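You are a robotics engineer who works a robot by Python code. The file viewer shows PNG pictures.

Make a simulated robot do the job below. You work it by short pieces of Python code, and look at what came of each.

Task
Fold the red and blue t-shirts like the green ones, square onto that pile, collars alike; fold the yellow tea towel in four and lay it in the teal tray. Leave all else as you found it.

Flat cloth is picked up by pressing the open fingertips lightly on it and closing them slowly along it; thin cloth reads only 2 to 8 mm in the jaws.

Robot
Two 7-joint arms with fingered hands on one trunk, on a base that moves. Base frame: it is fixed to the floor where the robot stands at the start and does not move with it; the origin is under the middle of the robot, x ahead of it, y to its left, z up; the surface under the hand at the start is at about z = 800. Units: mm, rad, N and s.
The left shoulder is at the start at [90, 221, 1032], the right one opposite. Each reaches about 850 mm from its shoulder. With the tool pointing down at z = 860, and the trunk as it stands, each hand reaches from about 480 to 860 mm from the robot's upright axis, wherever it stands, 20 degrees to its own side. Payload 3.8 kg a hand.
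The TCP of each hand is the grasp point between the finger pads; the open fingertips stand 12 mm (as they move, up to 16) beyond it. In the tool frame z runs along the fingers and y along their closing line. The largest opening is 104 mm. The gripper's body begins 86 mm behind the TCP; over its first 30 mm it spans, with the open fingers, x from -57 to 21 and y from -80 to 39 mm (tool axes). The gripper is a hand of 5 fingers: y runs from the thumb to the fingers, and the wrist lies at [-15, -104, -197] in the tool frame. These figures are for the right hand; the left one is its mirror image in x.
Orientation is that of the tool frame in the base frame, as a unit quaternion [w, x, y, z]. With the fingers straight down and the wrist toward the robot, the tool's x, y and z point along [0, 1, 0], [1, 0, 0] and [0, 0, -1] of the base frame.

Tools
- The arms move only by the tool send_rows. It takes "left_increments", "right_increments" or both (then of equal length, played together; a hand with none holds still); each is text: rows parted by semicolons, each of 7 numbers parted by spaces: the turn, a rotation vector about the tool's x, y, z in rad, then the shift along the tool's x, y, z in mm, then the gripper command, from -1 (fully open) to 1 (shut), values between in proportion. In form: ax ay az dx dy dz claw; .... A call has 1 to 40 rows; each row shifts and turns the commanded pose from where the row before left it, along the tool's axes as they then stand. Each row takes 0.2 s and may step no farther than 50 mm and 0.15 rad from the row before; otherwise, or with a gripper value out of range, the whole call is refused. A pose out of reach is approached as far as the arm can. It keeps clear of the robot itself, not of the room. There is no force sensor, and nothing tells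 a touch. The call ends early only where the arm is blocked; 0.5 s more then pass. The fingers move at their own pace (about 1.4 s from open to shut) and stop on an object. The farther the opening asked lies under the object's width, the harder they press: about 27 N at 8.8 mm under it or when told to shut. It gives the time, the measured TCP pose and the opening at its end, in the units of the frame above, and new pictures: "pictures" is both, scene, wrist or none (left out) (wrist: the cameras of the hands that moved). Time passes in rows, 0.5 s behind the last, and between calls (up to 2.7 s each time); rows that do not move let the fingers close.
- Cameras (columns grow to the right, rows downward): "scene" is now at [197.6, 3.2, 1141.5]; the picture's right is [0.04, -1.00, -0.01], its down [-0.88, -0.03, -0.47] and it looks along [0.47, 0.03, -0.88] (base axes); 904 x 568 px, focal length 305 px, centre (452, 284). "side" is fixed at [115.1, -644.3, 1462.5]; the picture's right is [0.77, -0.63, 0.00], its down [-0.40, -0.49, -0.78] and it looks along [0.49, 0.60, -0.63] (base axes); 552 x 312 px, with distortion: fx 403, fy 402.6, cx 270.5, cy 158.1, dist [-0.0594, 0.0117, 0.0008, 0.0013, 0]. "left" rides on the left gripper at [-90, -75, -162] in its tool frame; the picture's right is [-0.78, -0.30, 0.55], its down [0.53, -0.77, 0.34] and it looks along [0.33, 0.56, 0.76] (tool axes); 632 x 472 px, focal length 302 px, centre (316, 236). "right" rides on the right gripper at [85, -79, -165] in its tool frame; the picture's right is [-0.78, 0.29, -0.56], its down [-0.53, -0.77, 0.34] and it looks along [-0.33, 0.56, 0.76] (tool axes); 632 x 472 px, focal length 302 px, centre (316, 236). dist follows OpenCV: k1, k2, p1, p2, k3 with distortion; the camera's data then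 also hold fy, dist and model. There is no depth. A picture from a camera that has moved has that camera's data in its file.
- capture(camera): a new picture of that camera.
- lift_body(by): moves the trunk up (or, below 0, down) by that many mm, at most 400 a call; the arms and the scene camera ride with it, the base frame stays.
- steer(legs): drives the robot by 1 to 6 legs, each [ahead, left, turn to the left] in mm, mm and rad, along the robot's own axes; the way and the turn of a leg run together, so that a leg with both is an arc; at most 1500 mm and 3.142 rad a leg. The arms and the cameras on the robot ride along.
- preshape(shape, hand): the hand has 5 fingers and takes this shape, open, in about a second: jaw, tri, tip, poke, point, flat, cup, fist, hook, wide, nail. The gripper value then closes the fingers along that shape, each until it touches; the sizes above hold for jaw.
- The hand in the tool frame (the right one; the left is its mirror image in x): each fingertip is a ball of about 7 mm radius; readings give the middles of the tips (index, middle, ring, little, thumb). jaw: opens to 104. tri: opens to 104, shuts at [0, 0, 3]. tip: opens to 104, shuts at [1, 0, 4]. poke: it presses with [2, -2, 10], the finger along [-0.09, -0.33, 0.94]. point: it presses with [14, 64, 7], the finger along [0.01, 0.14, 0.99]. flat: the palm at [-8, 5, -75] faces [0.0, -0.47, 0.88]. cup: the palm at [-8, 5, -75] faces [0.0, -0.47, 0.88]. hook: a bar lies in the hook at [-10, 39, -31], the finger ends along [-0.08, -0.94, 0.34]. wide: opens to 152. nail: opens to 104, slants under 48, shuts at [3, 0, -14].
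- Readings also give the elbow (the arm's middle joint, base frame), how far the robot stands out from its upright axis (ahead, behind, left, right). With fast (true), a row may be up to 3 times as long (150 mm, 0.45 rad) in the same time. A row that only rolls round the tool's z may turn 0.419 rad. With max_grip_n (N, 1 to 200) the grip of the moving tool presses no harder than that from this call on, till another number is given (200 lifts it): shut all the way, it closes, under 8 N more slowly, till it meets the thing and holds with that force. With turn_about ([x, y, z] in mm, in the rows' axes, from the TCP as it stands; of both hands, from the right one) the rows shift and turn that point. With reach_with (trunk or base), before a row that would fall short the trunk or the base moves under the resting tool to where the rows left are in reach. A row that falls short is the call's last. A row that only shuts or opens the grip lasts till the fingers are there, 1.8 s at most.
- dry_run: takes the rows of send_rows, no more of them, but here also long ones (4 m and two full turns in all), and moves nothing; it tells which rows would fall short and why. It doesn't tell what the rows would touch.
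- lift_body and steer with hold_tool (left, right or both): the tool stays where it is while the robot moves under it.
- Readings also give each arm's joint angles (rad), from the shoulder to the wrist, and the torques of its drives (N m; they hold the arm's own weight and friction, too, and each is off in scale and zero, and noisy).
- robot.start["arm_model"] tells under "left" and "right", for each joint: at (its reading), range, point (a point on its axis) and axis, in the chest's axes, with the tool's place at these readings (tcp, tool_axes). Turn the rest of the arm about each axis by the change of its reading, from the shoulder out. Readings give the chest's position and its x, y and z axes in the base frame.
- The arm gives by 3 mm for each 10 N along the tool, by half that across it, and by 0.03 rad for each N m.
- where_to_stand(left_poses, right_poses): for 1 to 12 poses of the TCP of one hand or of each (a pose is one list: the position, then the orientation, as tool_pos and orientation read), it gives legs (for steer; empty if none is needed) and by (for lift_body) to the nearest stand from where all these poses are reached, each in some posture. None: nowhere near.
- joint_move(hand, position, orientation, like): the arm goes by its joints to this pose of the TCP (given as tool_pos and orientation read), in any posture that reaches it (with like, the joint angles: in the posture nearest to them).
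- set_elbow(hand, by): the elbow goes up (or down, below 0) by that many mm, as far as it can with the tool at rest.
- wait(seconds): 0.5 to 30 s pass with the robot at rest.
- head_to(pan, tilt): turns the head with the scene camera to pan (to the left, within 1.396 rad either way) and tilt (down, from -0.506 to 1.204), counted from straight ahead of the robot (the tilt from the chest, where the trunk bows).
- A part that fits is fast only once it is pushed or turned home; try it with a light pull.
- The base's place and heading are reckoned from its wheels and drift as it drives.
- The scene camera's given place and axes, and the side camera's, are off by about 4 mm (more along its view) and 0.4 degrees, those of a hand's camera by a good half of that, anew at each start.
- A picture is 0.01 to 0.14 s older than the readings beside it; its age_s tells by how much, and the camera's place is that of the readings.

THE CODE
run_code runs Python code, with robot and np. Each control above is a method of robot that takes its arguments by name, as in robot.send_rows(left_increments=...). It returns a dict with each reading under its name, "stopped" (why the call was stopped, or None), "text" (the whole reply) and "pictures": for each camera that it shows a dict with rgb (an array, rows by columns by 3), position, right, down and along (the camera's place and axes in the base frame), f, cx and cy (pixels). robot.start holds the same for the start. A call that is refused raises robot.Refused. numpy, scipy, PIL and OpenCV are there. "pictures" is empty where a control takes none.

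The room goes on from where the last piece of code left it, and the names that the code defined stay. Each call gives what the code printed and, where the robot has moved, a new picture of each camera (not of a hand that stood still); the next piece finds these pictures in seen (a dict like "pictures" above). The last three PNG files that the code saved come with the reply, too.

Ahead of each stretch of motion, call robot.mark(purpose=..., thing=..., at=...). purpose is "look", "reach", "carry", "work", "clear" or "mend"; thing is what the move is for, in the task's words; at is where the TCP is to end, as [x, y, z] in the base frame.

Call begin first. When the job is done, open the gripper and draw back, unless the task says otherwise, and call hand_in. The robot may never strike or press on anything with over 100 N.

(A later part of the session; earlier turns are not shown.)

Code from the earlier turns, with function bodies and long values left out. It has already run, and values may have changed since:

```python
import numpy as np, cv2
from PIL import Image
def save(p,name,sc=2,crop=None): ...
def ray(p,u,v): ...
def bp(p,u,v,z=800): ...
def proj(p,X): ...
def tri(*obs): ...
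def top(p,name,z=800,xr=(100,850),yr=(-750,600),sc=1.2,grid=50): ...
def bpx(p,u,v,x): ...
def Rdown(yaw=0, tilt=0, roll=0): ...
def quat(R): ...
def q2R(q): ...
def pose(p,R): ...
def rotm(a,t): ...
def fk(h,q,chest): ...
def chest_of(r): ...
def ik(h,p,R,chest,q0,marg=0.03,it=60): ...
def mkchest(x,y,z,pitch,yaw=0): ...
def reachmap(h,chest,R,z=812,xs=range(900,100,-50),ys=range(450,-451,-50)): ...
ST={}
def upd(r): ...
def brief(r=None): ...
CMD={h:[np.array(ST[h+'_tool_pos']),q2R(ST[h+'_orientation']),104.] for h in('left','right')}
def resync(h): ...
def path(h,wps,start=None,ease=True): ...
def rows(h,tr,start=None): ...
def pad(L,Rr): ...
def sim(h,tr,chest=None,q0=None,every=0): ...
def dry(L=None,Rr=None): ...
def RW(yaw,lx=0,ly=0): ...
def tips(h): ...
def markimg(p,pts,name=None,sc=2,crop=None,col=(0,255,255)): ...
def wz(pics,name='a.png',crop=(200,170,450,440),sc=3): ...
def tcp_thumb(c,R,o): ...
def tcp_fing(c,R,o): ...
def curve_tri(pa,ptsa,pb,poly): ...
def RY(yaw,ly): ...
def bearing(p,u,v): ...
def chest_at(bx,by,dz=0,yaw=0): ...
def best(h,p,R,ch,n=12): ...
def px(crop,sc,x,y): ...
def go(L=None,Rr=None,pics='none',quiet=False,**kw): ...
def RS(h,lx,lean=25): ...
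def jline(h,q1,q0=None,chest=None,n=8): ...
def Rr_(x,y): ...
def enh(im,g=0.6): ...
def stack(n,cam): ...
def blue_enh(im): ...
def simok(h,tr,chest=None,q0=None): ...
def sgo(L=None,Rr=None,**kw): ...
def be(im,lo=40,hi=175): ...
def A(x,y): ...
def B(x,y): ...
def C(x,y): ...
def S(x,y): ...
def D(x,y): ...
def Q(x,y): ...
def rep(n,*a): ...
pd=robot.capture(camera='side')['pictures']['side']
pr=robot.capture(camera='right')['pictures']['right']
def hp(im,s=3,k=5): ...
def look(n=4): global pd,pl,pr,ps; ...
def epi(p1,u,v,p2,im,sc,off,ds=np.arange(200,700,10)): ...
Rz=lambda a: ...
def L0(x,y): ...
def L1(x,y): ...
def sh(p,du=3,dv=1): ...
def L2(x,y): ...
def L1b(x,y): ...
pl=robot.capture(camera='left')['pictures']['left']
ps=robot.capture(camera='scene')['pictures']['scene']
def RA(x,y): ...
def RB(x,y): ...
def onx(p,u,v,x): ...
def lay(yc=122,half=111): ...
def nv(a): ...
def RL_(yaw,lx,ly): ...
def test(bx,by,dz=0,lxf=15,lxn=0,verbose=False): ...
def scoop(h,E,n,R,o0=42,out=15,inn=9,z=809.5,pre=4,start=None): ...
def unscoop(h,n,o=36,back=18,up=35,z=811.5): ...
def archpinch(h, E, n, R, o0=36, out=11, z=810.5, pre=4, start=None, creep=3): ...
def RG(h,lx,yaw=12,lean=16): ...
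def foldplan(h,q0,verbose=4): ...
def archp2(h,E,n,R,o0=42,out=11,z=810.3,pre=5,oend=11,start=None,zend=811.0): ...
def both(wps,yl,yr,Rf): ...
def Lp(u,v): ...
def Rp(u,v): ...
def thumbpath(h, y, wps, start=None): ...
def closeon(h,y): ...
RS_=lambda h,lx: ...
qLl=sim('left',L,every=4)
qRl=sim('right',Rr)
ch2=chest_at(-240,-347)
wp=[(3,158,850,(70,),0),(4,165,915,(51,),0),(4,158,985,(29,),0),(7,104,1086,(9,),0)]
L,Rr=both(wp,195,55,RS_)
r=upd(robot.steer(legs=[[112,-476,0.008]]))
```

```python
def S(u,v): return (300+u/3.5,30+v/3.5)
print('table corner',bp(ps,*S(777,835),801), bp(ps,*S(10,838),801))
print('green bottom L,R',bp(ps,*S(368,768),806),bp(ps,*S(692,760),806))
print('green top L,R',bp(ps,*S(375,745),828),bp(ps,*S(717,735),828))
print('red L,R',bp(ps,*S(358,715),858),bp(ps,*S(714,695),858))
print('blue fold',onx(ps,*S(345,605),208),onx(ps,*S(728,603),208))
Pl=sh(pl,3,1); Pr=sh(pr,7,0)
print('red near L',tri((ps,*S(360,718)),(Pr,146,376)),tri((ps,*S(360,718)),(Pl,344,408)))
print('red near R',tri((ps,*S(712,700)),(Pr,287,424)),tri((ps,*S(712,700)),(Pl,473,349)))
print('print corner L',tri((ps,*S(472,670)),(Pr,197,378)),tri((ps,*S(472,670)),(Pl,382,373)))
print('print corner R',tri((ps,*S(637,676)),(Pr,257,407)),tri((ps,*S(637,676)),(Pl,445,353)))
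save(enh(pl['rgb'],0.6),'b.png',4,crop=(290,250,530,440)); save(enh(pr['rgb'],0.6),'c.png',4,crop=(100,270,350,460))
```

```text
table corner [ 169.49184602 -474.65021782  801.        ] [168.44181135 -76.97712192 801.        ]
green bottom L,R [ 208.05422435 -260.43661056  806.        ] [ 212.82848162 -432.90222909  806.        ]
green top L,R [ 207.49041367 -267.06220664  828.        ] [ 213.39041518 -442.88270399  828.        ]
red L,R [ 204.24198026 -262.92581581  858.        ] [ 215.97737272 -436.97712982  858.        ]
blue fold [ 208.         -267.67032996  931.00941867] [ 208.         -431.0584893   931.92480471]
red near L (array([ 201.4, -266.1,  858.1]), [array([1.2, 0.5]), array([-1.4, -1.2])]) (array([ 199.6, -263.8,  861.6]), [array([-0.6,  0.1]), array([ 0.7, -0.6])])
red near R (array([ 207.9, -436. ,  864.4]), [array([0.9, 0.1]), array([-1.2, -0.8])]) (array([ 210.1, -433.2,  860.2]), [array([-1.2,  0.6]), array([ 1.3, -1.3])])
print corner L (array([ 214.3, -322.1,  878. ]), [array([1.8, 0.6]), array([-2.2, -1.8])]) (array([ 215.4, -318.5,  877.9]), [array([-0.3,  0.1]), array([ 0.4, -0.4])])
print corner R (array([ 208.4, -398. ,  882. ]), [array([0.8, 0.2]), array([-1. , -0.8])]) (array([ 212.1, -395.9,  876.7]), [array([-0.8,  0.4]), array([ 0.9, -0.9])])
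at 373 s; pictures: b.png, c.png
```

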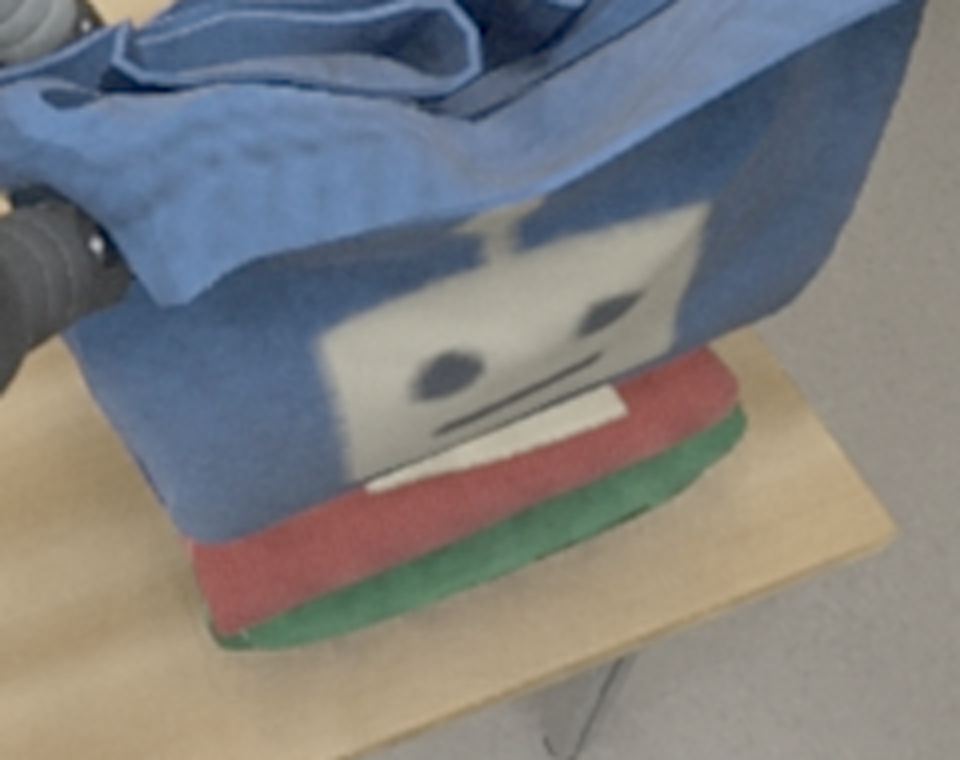

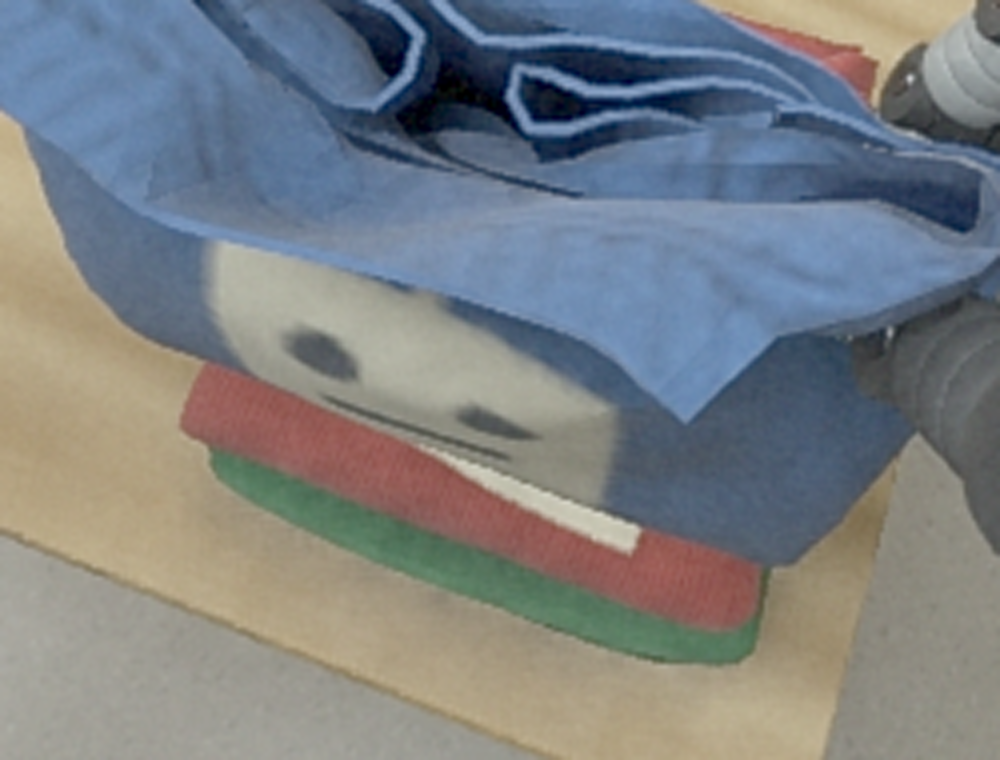

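```python
wp=[(4,205,1043,(4,),0),(2,222,1031,(-2,),0),(3,266,1018,(-14,),0),(3,307,988,(-26,),0),(3,334,950,(-36,),0)]
L,Rr=both(wp,-279,-420,RS_)
dry(L,Rr)
robot.mark(purpose='carry',thing='blue t-shirt',at=[334,-420,950])
r=sgo(L,Rr)
look()
save(enh(ps['rgb'],0.7),'a.png',4.5,crop=(340,70,570,290)); save(enh(pl['rgb'],0.6),'b.png',1.6); save(enh(pr['rgb'],0.6),'c.png',1.6)
```

```text
left 15 max step [17.718  0.07 ]
right 15 max step [17.718  0.07 ]
every row is in reach
left fingertips at the last pose, as now bent (base frame): [[343.0, -289.0, 943.0], [338.0, -272.0, 937.0], [331.0, -256.0, 938.0], [335.0, -237.0, 941.0], [327.0, -282.0, 953.0]]
right fingertips at the last pose, as now bent (base frame): [[344.0, -415.0, 941.0], [338.0, -430.0, 938.0], [332.0, -445.0, 937.0], [336.0, -465.0, 939.0], [330.0, -420.0, 953.0]]
NOTE ["left joints allow a turn about the tool's z of: [1.571, -1.047]", "right joints allow a turn about the tool's z of: [1.047, -1.571]"]
left at [334.2, -280.1, 949.6] err [ 0.2 -1.1 -0.4] rot [-0.001  0.006  0.003] open 3.7 tau [16.52, 2.11, 4.59, 4.32, 0.15, 0.47, 0.07]
right at [334.2, -420.7, 949.6] err [ 0.2 -0.7 -0.4] rot [-0.001  0.001  0.003] open 7.0 tau [15.2, 1.05, 4.38, 3.95, 0.3, 0.18, 0.11]
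at 377 s; pictures: scene, right, left, side, a.png, b.png, c.png
```

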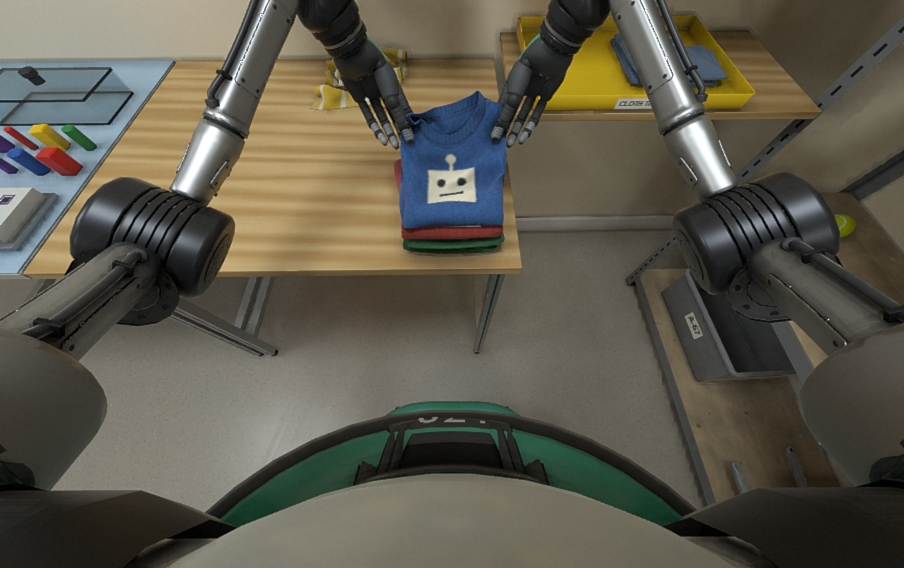

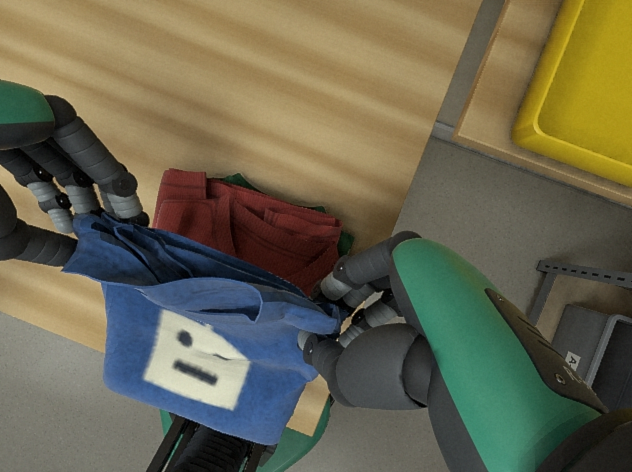

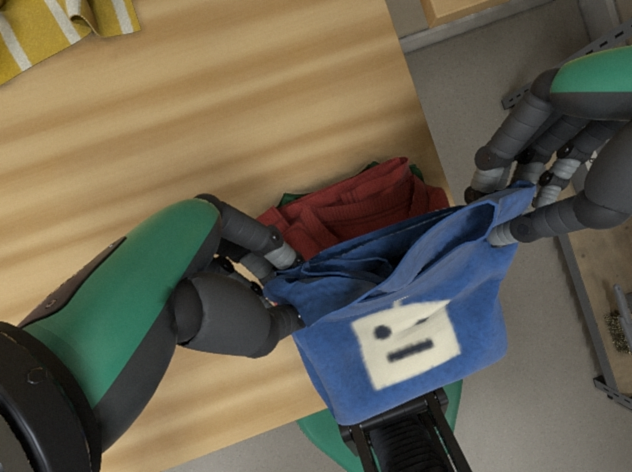

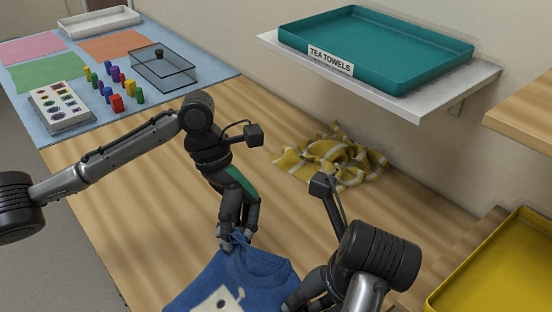

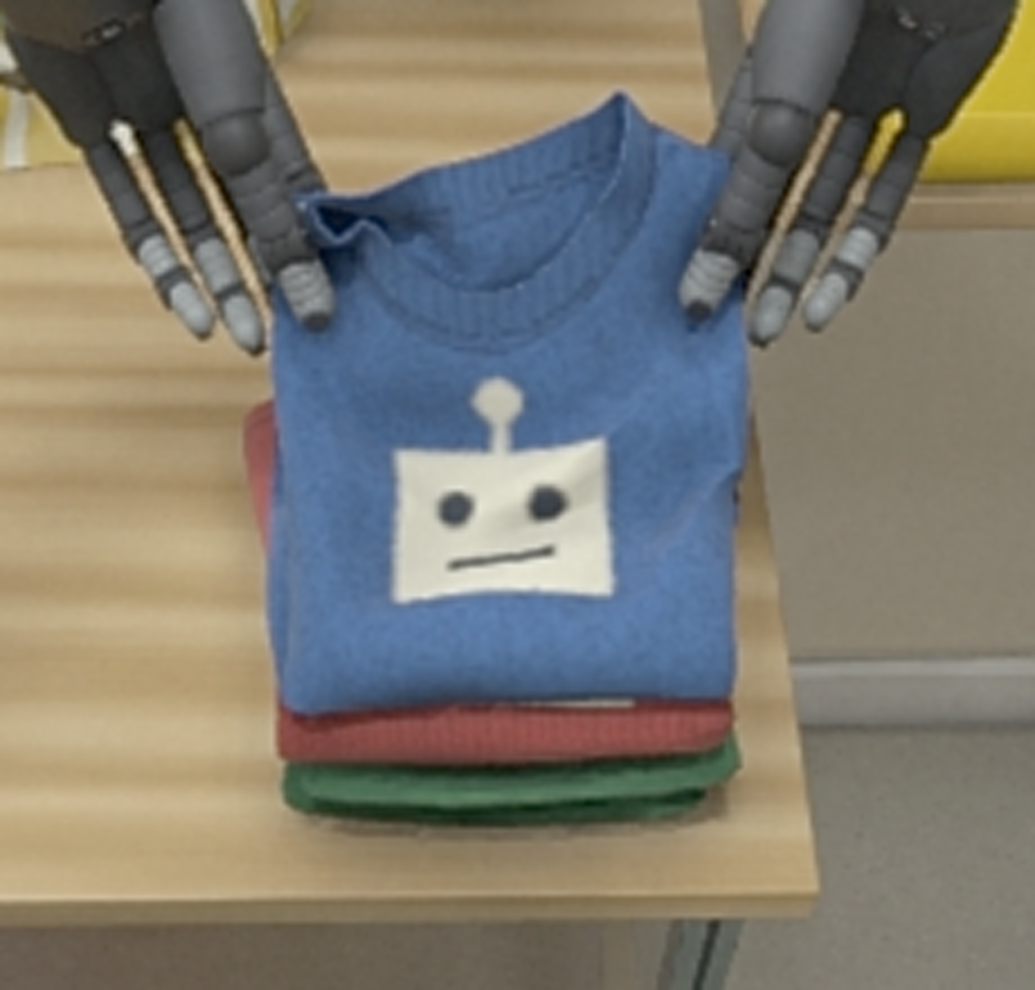

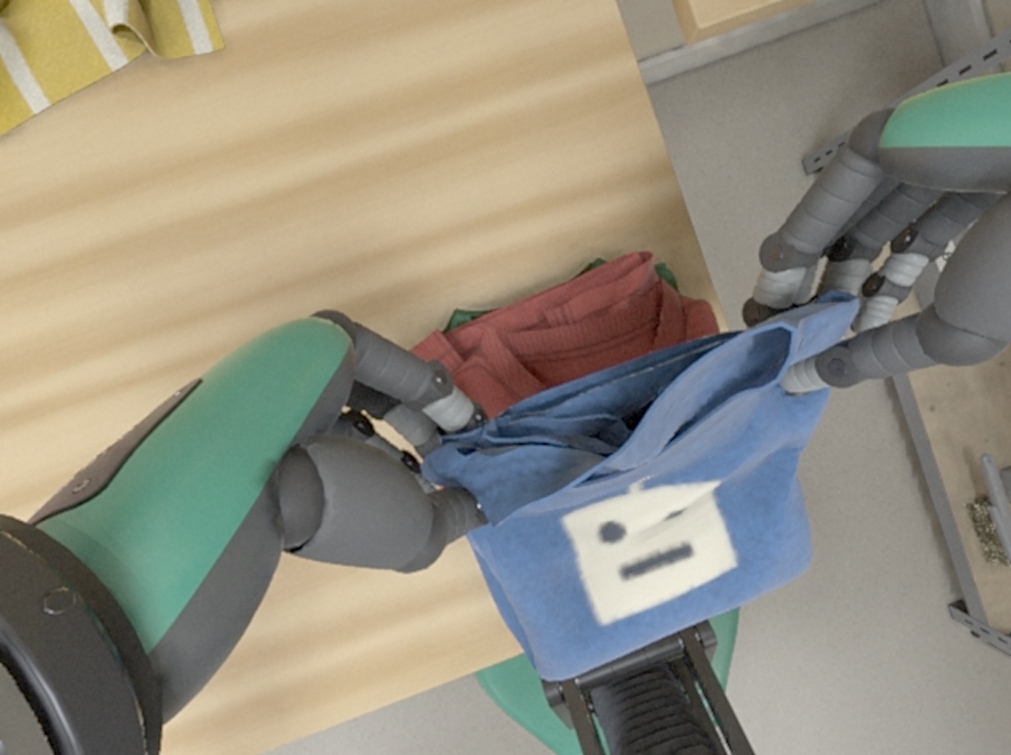

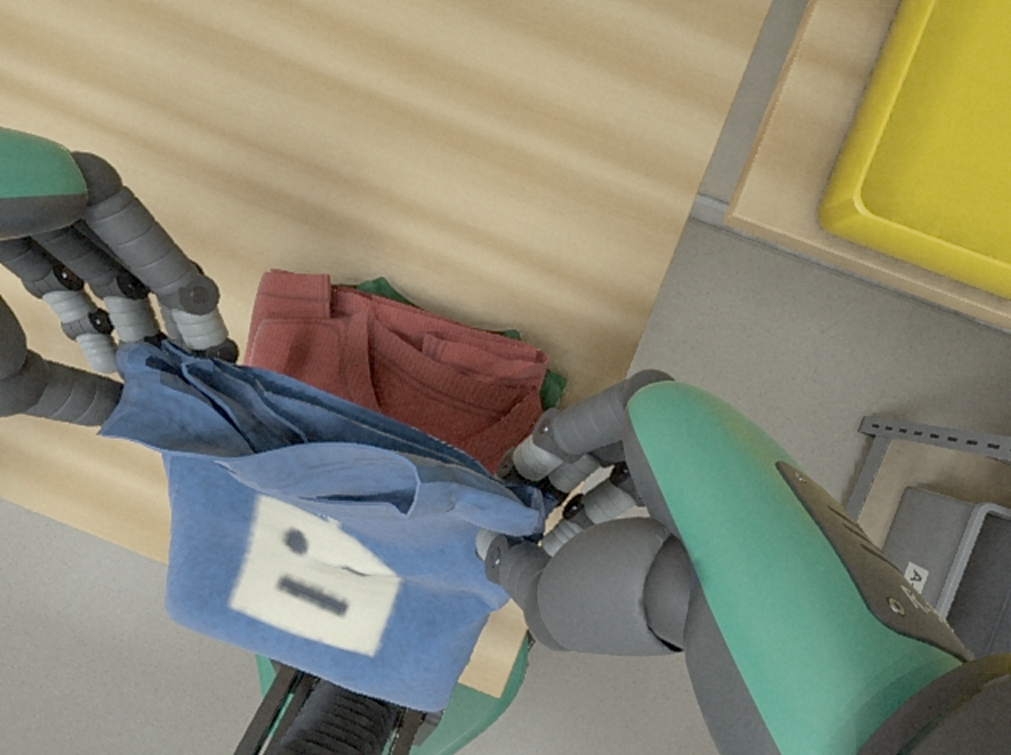

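```python
def S(u,v): return (340+u/4.5,70+v/4.5)
print('blue near',bp(ps,*S(290,708),890),bp(ps,*S(728,695),890),'red',bp(ps,*S(280,755),858),bp(ps,*S(730,740),858))
wp=[(3,346,922,(-41,),0),(3,351,903,(-44,),0)]
L,Rr=both(wp,-280,-421,RS_)
robot.mark(purpose='carry',thing='blue t-shirt',at=[351,-421,903])
r=sgo(L,Rr)
look(); print(tips('left').round(),tips('right').round())
save(enh(ps['rgb'],0.7),'a.png',4.5,crop=(340,70,570,290)); save(enh(pl['rgb'],0.6),'b.png',2.5,crop=(200,140,632,472)); save(enh(pr['rgb'],0.6),'c.png',2.5,crop=(0,140,432,472))
```

```text
blue near [ 194.45382446 -271.70184578  890.        ] [ 199.8912916  -427.40149263  890.        ] red [ 197.22657431 -263.31652906  858.        ] [ 203.7956116  -433.11396133  858.        ]
NOTE ["left joints allow a turn about the tool's z of: [1.047, -0.524]", "right joints allow a turn about the tool's z of: [0.524, -1.047]"]
left at [351.0, -281.1, 902.6] err [ 0.  -1.1 -0.4] rot [ 0.003 -0.    -0.002] open 3.7 tau [16.99, 1.22, 4.57, 3.62, 0.24, 0.3, 0.03]
right at [351.5, -421.2, 902.5] err [ 0.5 -0.2 -0.5] rot [ 0.001 -0.003 -0.002] open 7.0 tau [16.18, -0.14, 3.66, 3.95, 0.27, 0.03, 0.1]
[[ 359. -289.  894.]
 [ 353. -272.  890.]
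 [ 346. -257.  891.]
 [ 351. -239.  893.]
 [ 343. -282.  906.]] [[ 358. -415.  894.]
 [ 353. -431.  890.]
 [ 348. -445.  890.]
 [ 352. -465.  891.]
 [ 347. -419.  906.]]
at 379 s; pictures: scene, right, left, side, a.png, b.png, c.png
```

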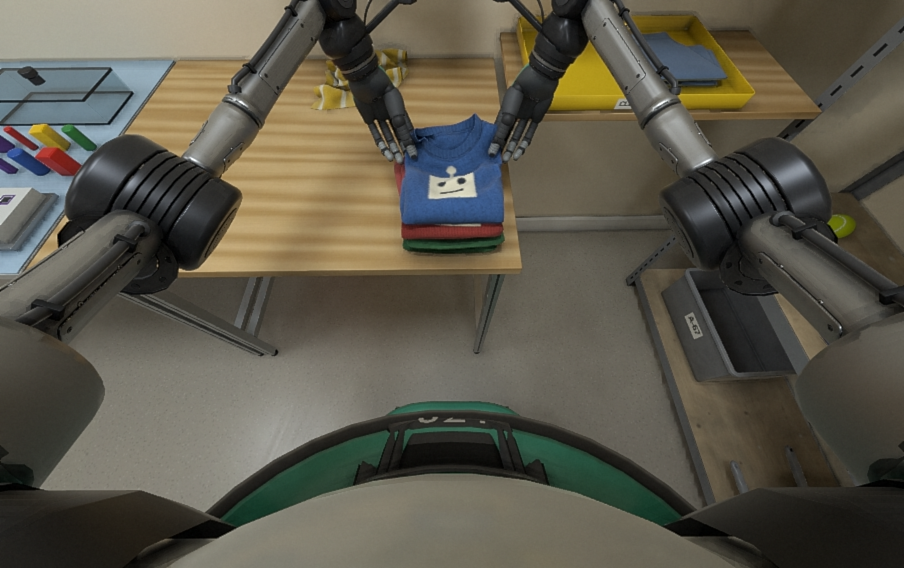

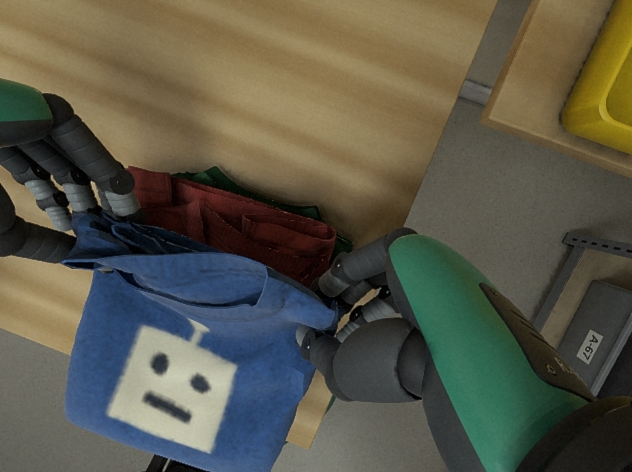

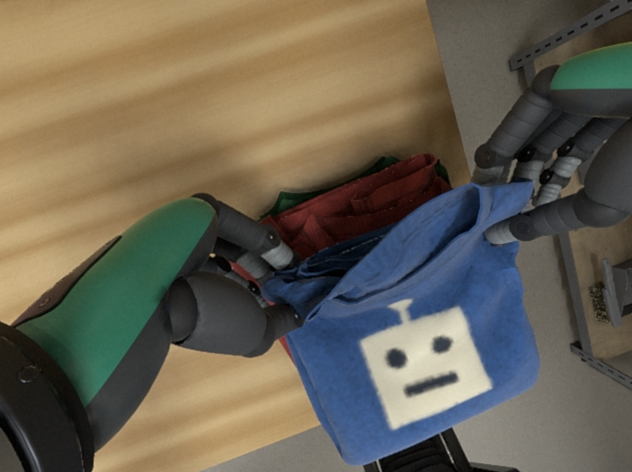

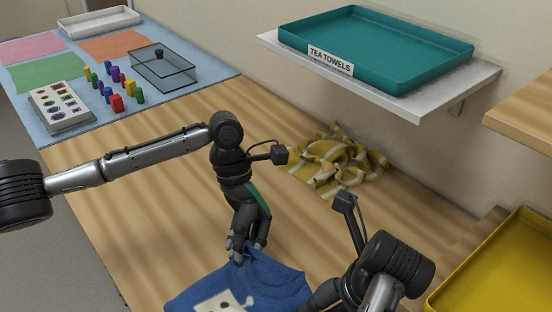

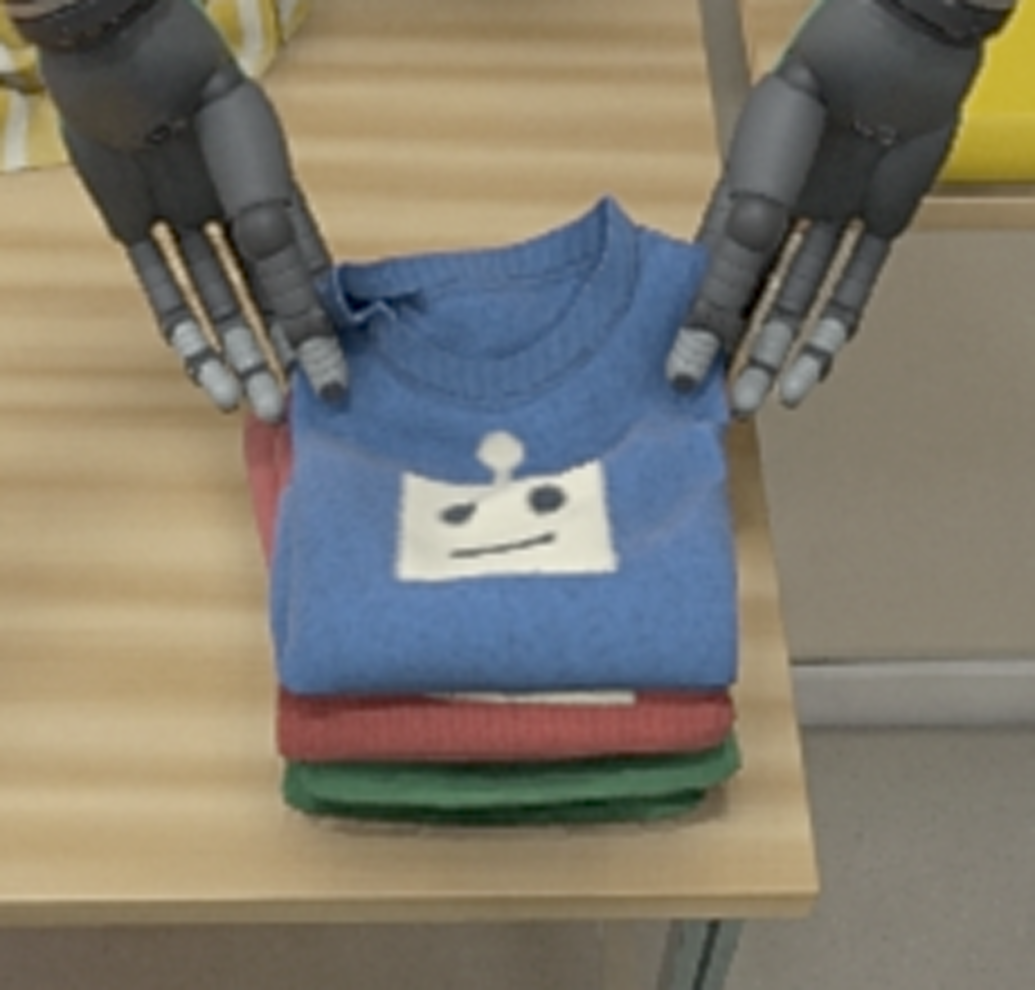

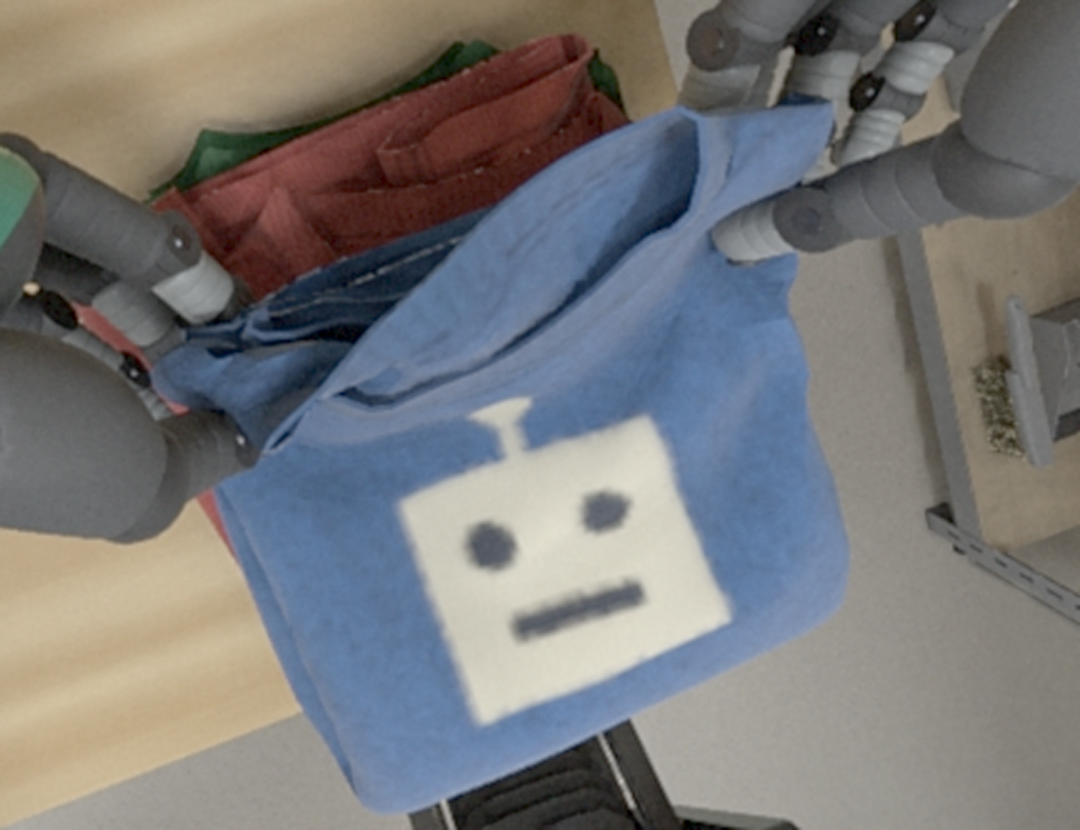

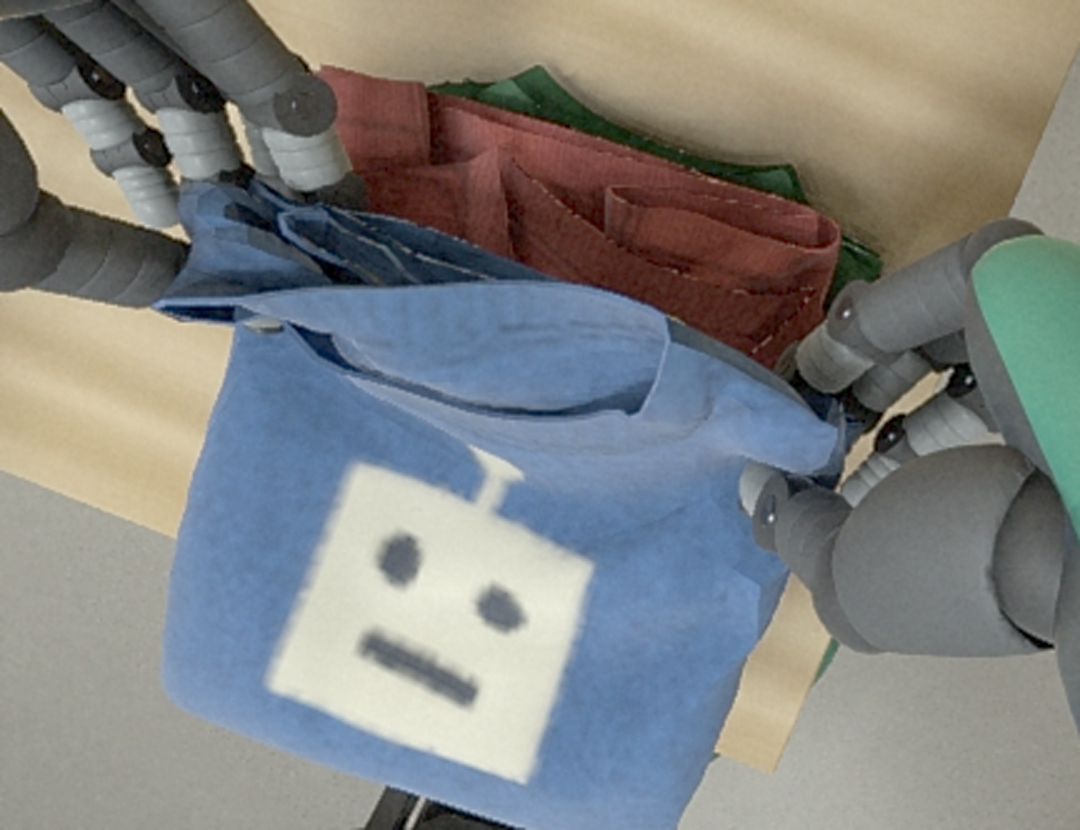

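```python
def fingpath(h,y,wps,start=None):
    p,R,o=start or CMD[h]; c0=p+R@np.array([0,(o/2+7),4])
    t=path(h,[(n,(x,c0[1] if y is None else y,z),RS(h,lx),oo) for n,x,z,lx,oo in wps],start=[c0,R,o])
    return [[tcp_fing(c,R,o),R,o] for c,R,o in t]
print(CMD['left'][0]+CMD['left'][1]@np.array([0,7,4]))
wp=[(2,357,884,-44,0),(4,364,883,-43,26),(2,367,883,-42,28),(4,398,884,-33,28),(4,432,886,-22,28),(3,446,915,-14,30),(3,450,950,-8,32)]
L=fingpath('left',None,wp); Rr=fingpath('right',None,wp)
dry(L,Rr)
robot.mark(purpose='clear',thing='blue t-shirt',at=[float(a) for a in Rr[-1][0]])
r=sgo(L,Rr)
look()
save(enh(ps['rgb'],0.7),'a.png',4.5,crop=(340,70,570,290)); save(enh(pl['rgb'],0.6),'b.png',2.5,crop=(200,140,632,472)); save(enh(pr['rgb'],0.6),'c.png',2.5,crop=(0,140,432,472))
```

```text
[ 353.51708144 -281.69047305  895.52961836]
left 22 max step [11.639  0.048]
right 22 max step [11.639  0.048]
every row is in reach
left fingertips at the last pose, as now bent (base frame): [[439.0, -290.0, 955.0], [437.0, -272.0, 948.0], [430.0, -257.0, 945.0], [434.0, -238.0, 949.0], [419.0, -282.0, 955.0]]
right fingertips at the last pose, as now bent (base frame): [[440.0, -416.0, 954.0], [437.0, -431.0, 948.0], [432.0, -446.0, 945.0], [435.0, -466.0, 949.0], [423.0, -421.0, 957.0]]
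NOTE ["left joints allow a turn about the tool's z of: [1.222, -1.222]", "right joints allow a turn about the tool's z of: [1.222, -1.222]"]
left at [427.2, -280.3, 956.7] err [-0.5 -0.3 -0.1] rot [0.003 0.001 0.   ] open 32.9 tau [17.72, 1.58, 6.17, 3.57, 0.13, 0.83, 0.01]
right at [427.5, -421.8, 957.2] err [-0.2 -0.8  0.4] rot [-0.001 -0.001 -0.003] open 31.8 tau [15.38, 0.88, 4.86, 4.0, 0.02, 0.58, 0.13]
at 384 s; pictures: scene, right, left, side, a.png, b.png, c.png
```

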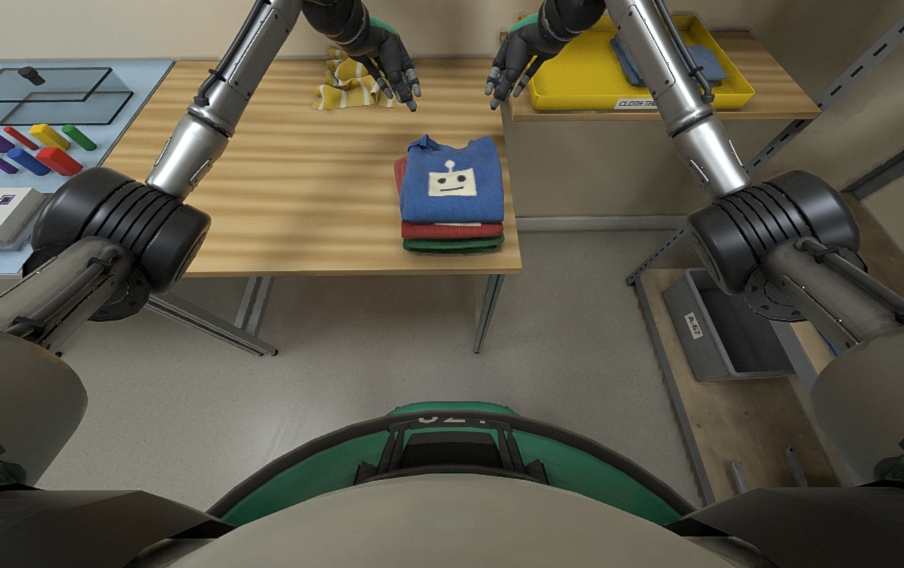

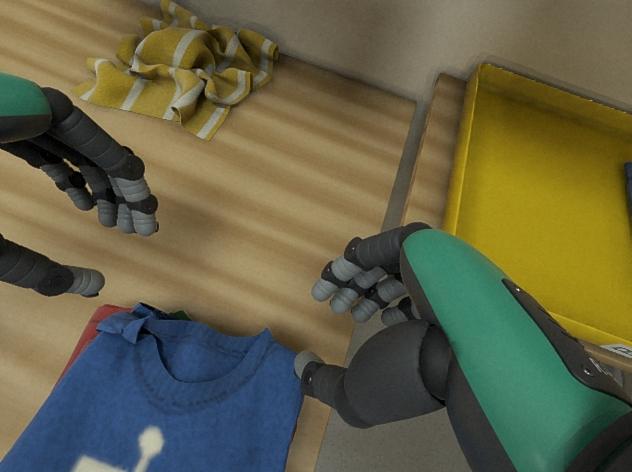

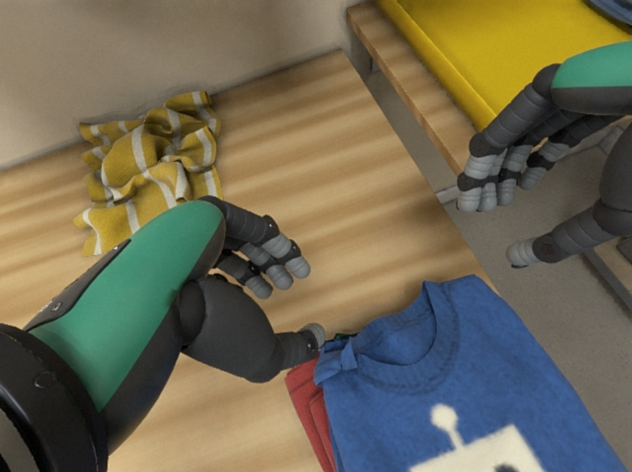

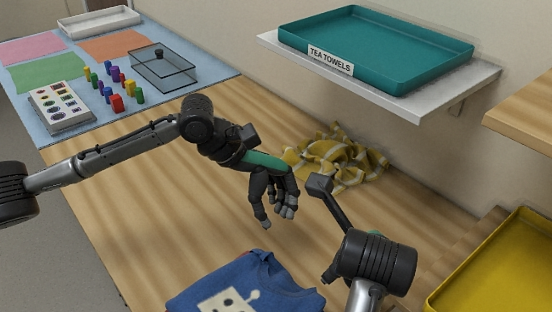

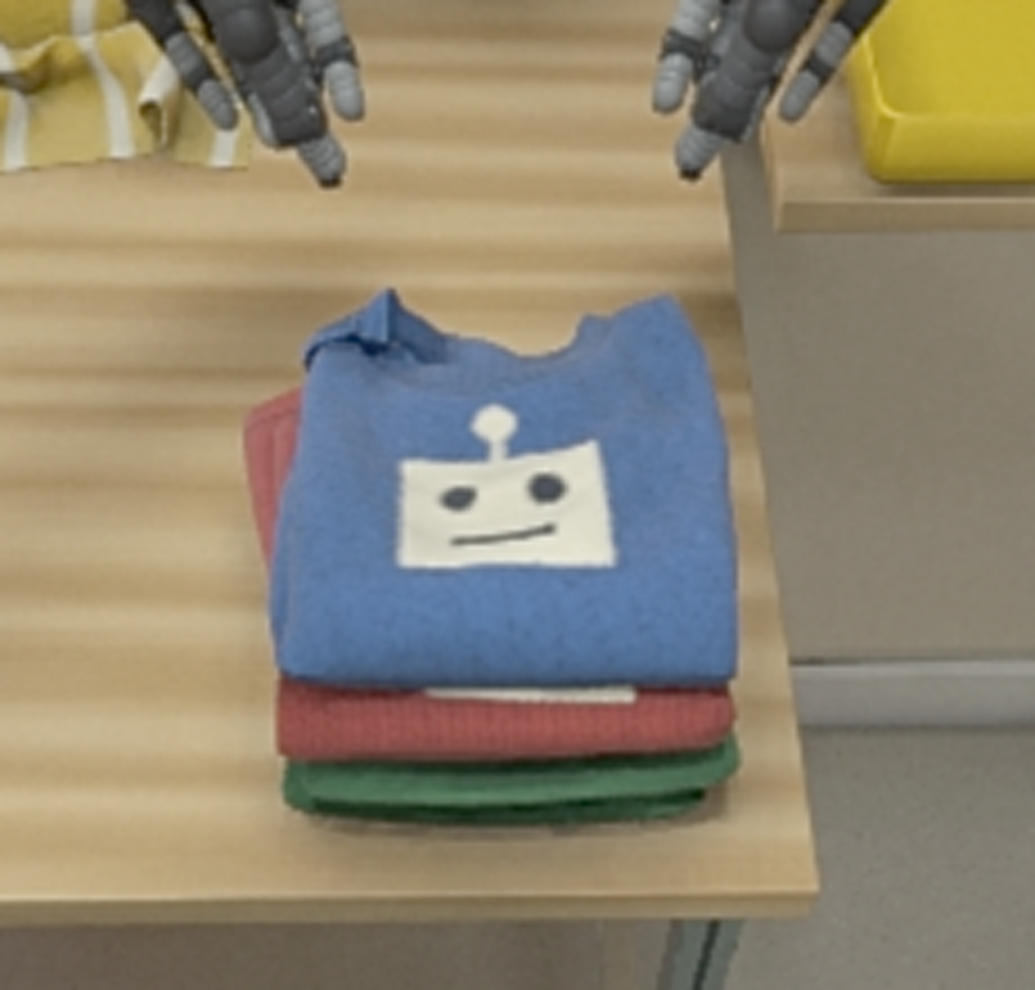

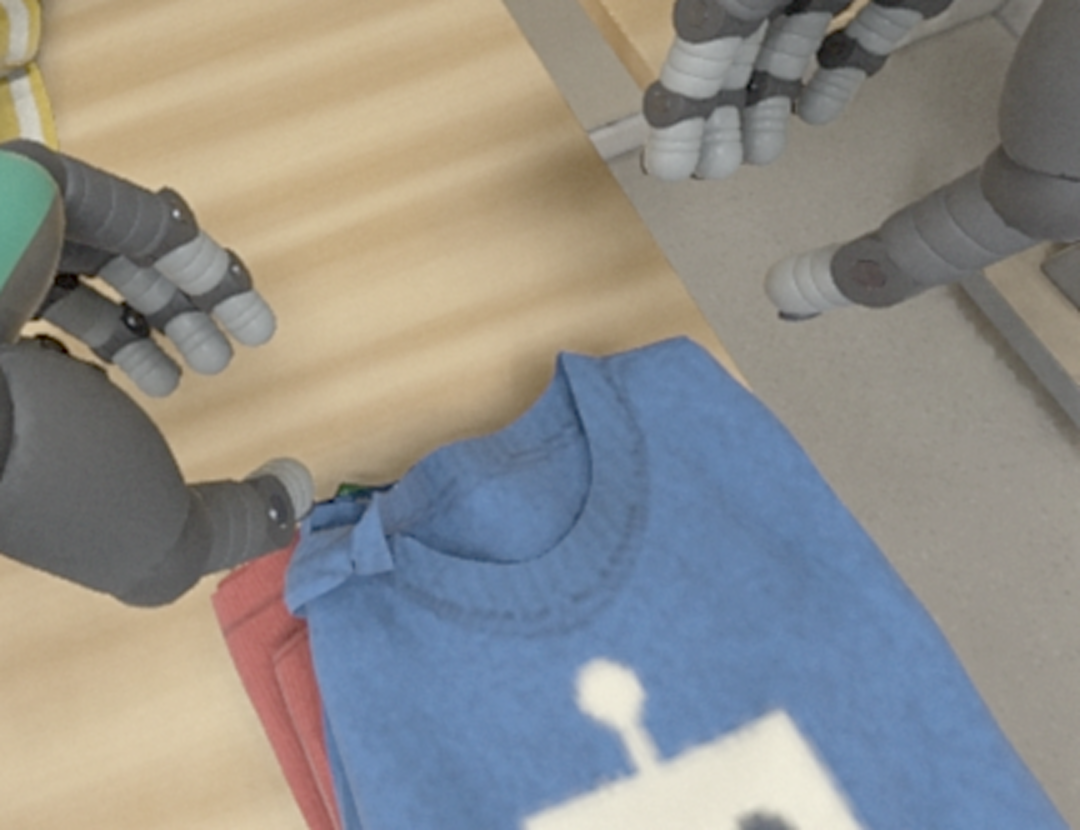

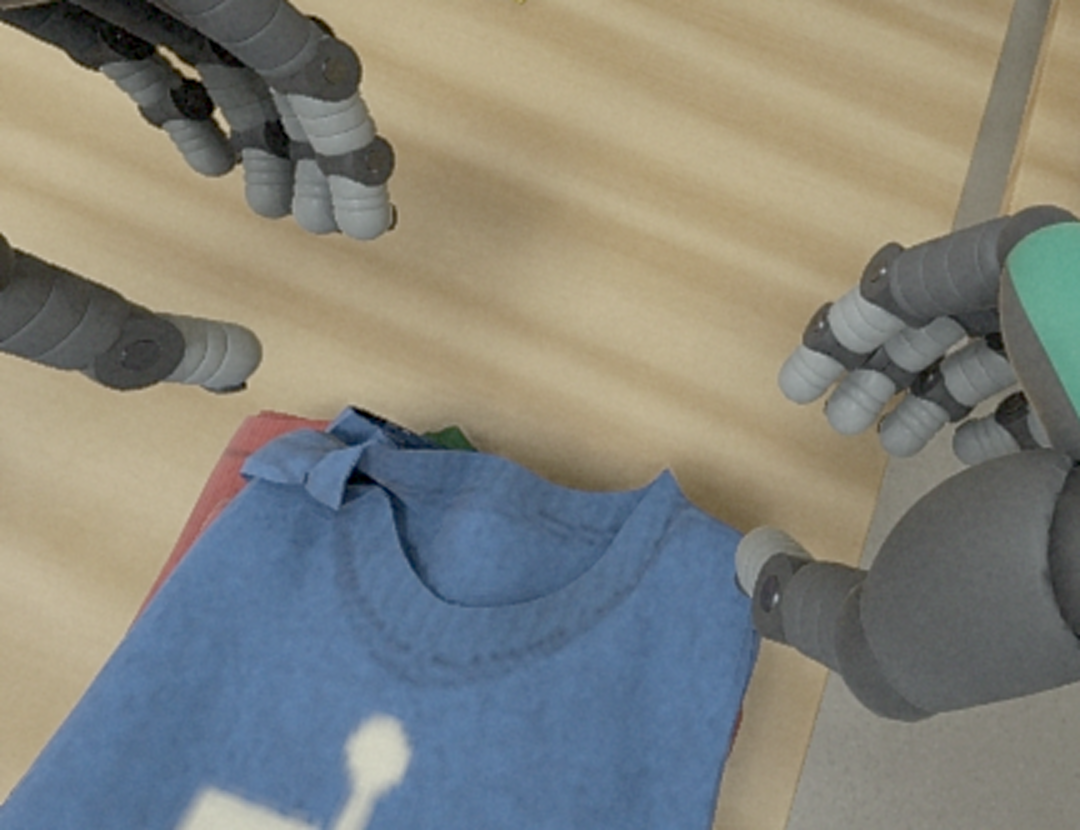

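```python
Pl=sh(pl,3,1); Pr=sh(pr,7,0)
def Lp(u,v): return (Pl,200+u/2.5,140+v/2.5)
def Rp(u,v): return (Pr,u/2.5,140+v/2.5)
def Sp(u,v): return (ps,340+u/4.5,70+v/4.5)
np.set_printoptions(precision=1,suppress=True)
print('neck R',tri(Lp(560,352),Rp(668,468),Sp(587,314)))
print('curl tip',tri(Lp(392,571),Rp(338,509)), tri(Lp(378,500),Rp(364,446),Sp(391,289)))
print('curl left',tri(Lp(293,612),Rp(242,472),Sp(306,360)))
print('red corner',tri(Lp(214,593),Rp(250,415),Sp(243,412)))
print('antenna',tri(Lp(610,694),Rp(378,750),Sp(494,424)))
print('shoulder R',tri(Lp(688,338),Sp(668,295)))
print('green tip',tri(Lp(342,487),Rp(457,428)))
a=top(Pl,None,z=885,xr=(250,450),yr=(-480,-220),sc=3,grid=25); b=top(Pr,None,z=885,xr=(250,450),yr=(-480,-220),sc=3,grid=25)
Image.fromarray(np.vstack([a,b])).save('a.png')
save(enh(stack(4,'right'),0.6),'b.png',8,crop=(70,280,210,380)); save(enh(stack(4,'side'),0.6),'c.png',6,crop=(160,225,340,312))
```

```text
neck R (array([ 426.1, -386.4,  870.5]), [array([ 0.8, -0.2]), array([-2.1, -1.4]), array([0.7, 0.3])])
curl tip (array([ 377.7, -299.9,  886.4]), [array([0.1, 0.2]), array([ 0.1, -0.2])]) (array([ 396.8, -303. ,  904.9]), [array([-0.,  1.]), array([-1.2, -1.8]), array([0.8, 0.3])])
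curl left (array([ 377.4, -266.2,  886. ]), [array([ 0.1, -0.6]), array([-1.8, -0.6]), array([0.5, 0.4])])
red corner (array([ 393.8, -233.8,  844.1]), [array([-1.4, -0.5]), array([-3. , -0.8]), array([1.7, 0.7])])
antenna (array([ 329. , -344.9,  895.9]), [array([ 0. , -0.1]), array([-1.4, -0.8]), array([0.6, 0.2])])
shoulder R (array([ 411.5, -418.6,  892. ]), [array([-0.9,  0.6]), array([ 0.4, -0.2])])
green tip (array([ 419. , -292.7,  797.4]), [array([-0.4, -0.8]), array([-0.4,  0.9])])
at 384 s; pictures: a.png, b.png, c.png
```

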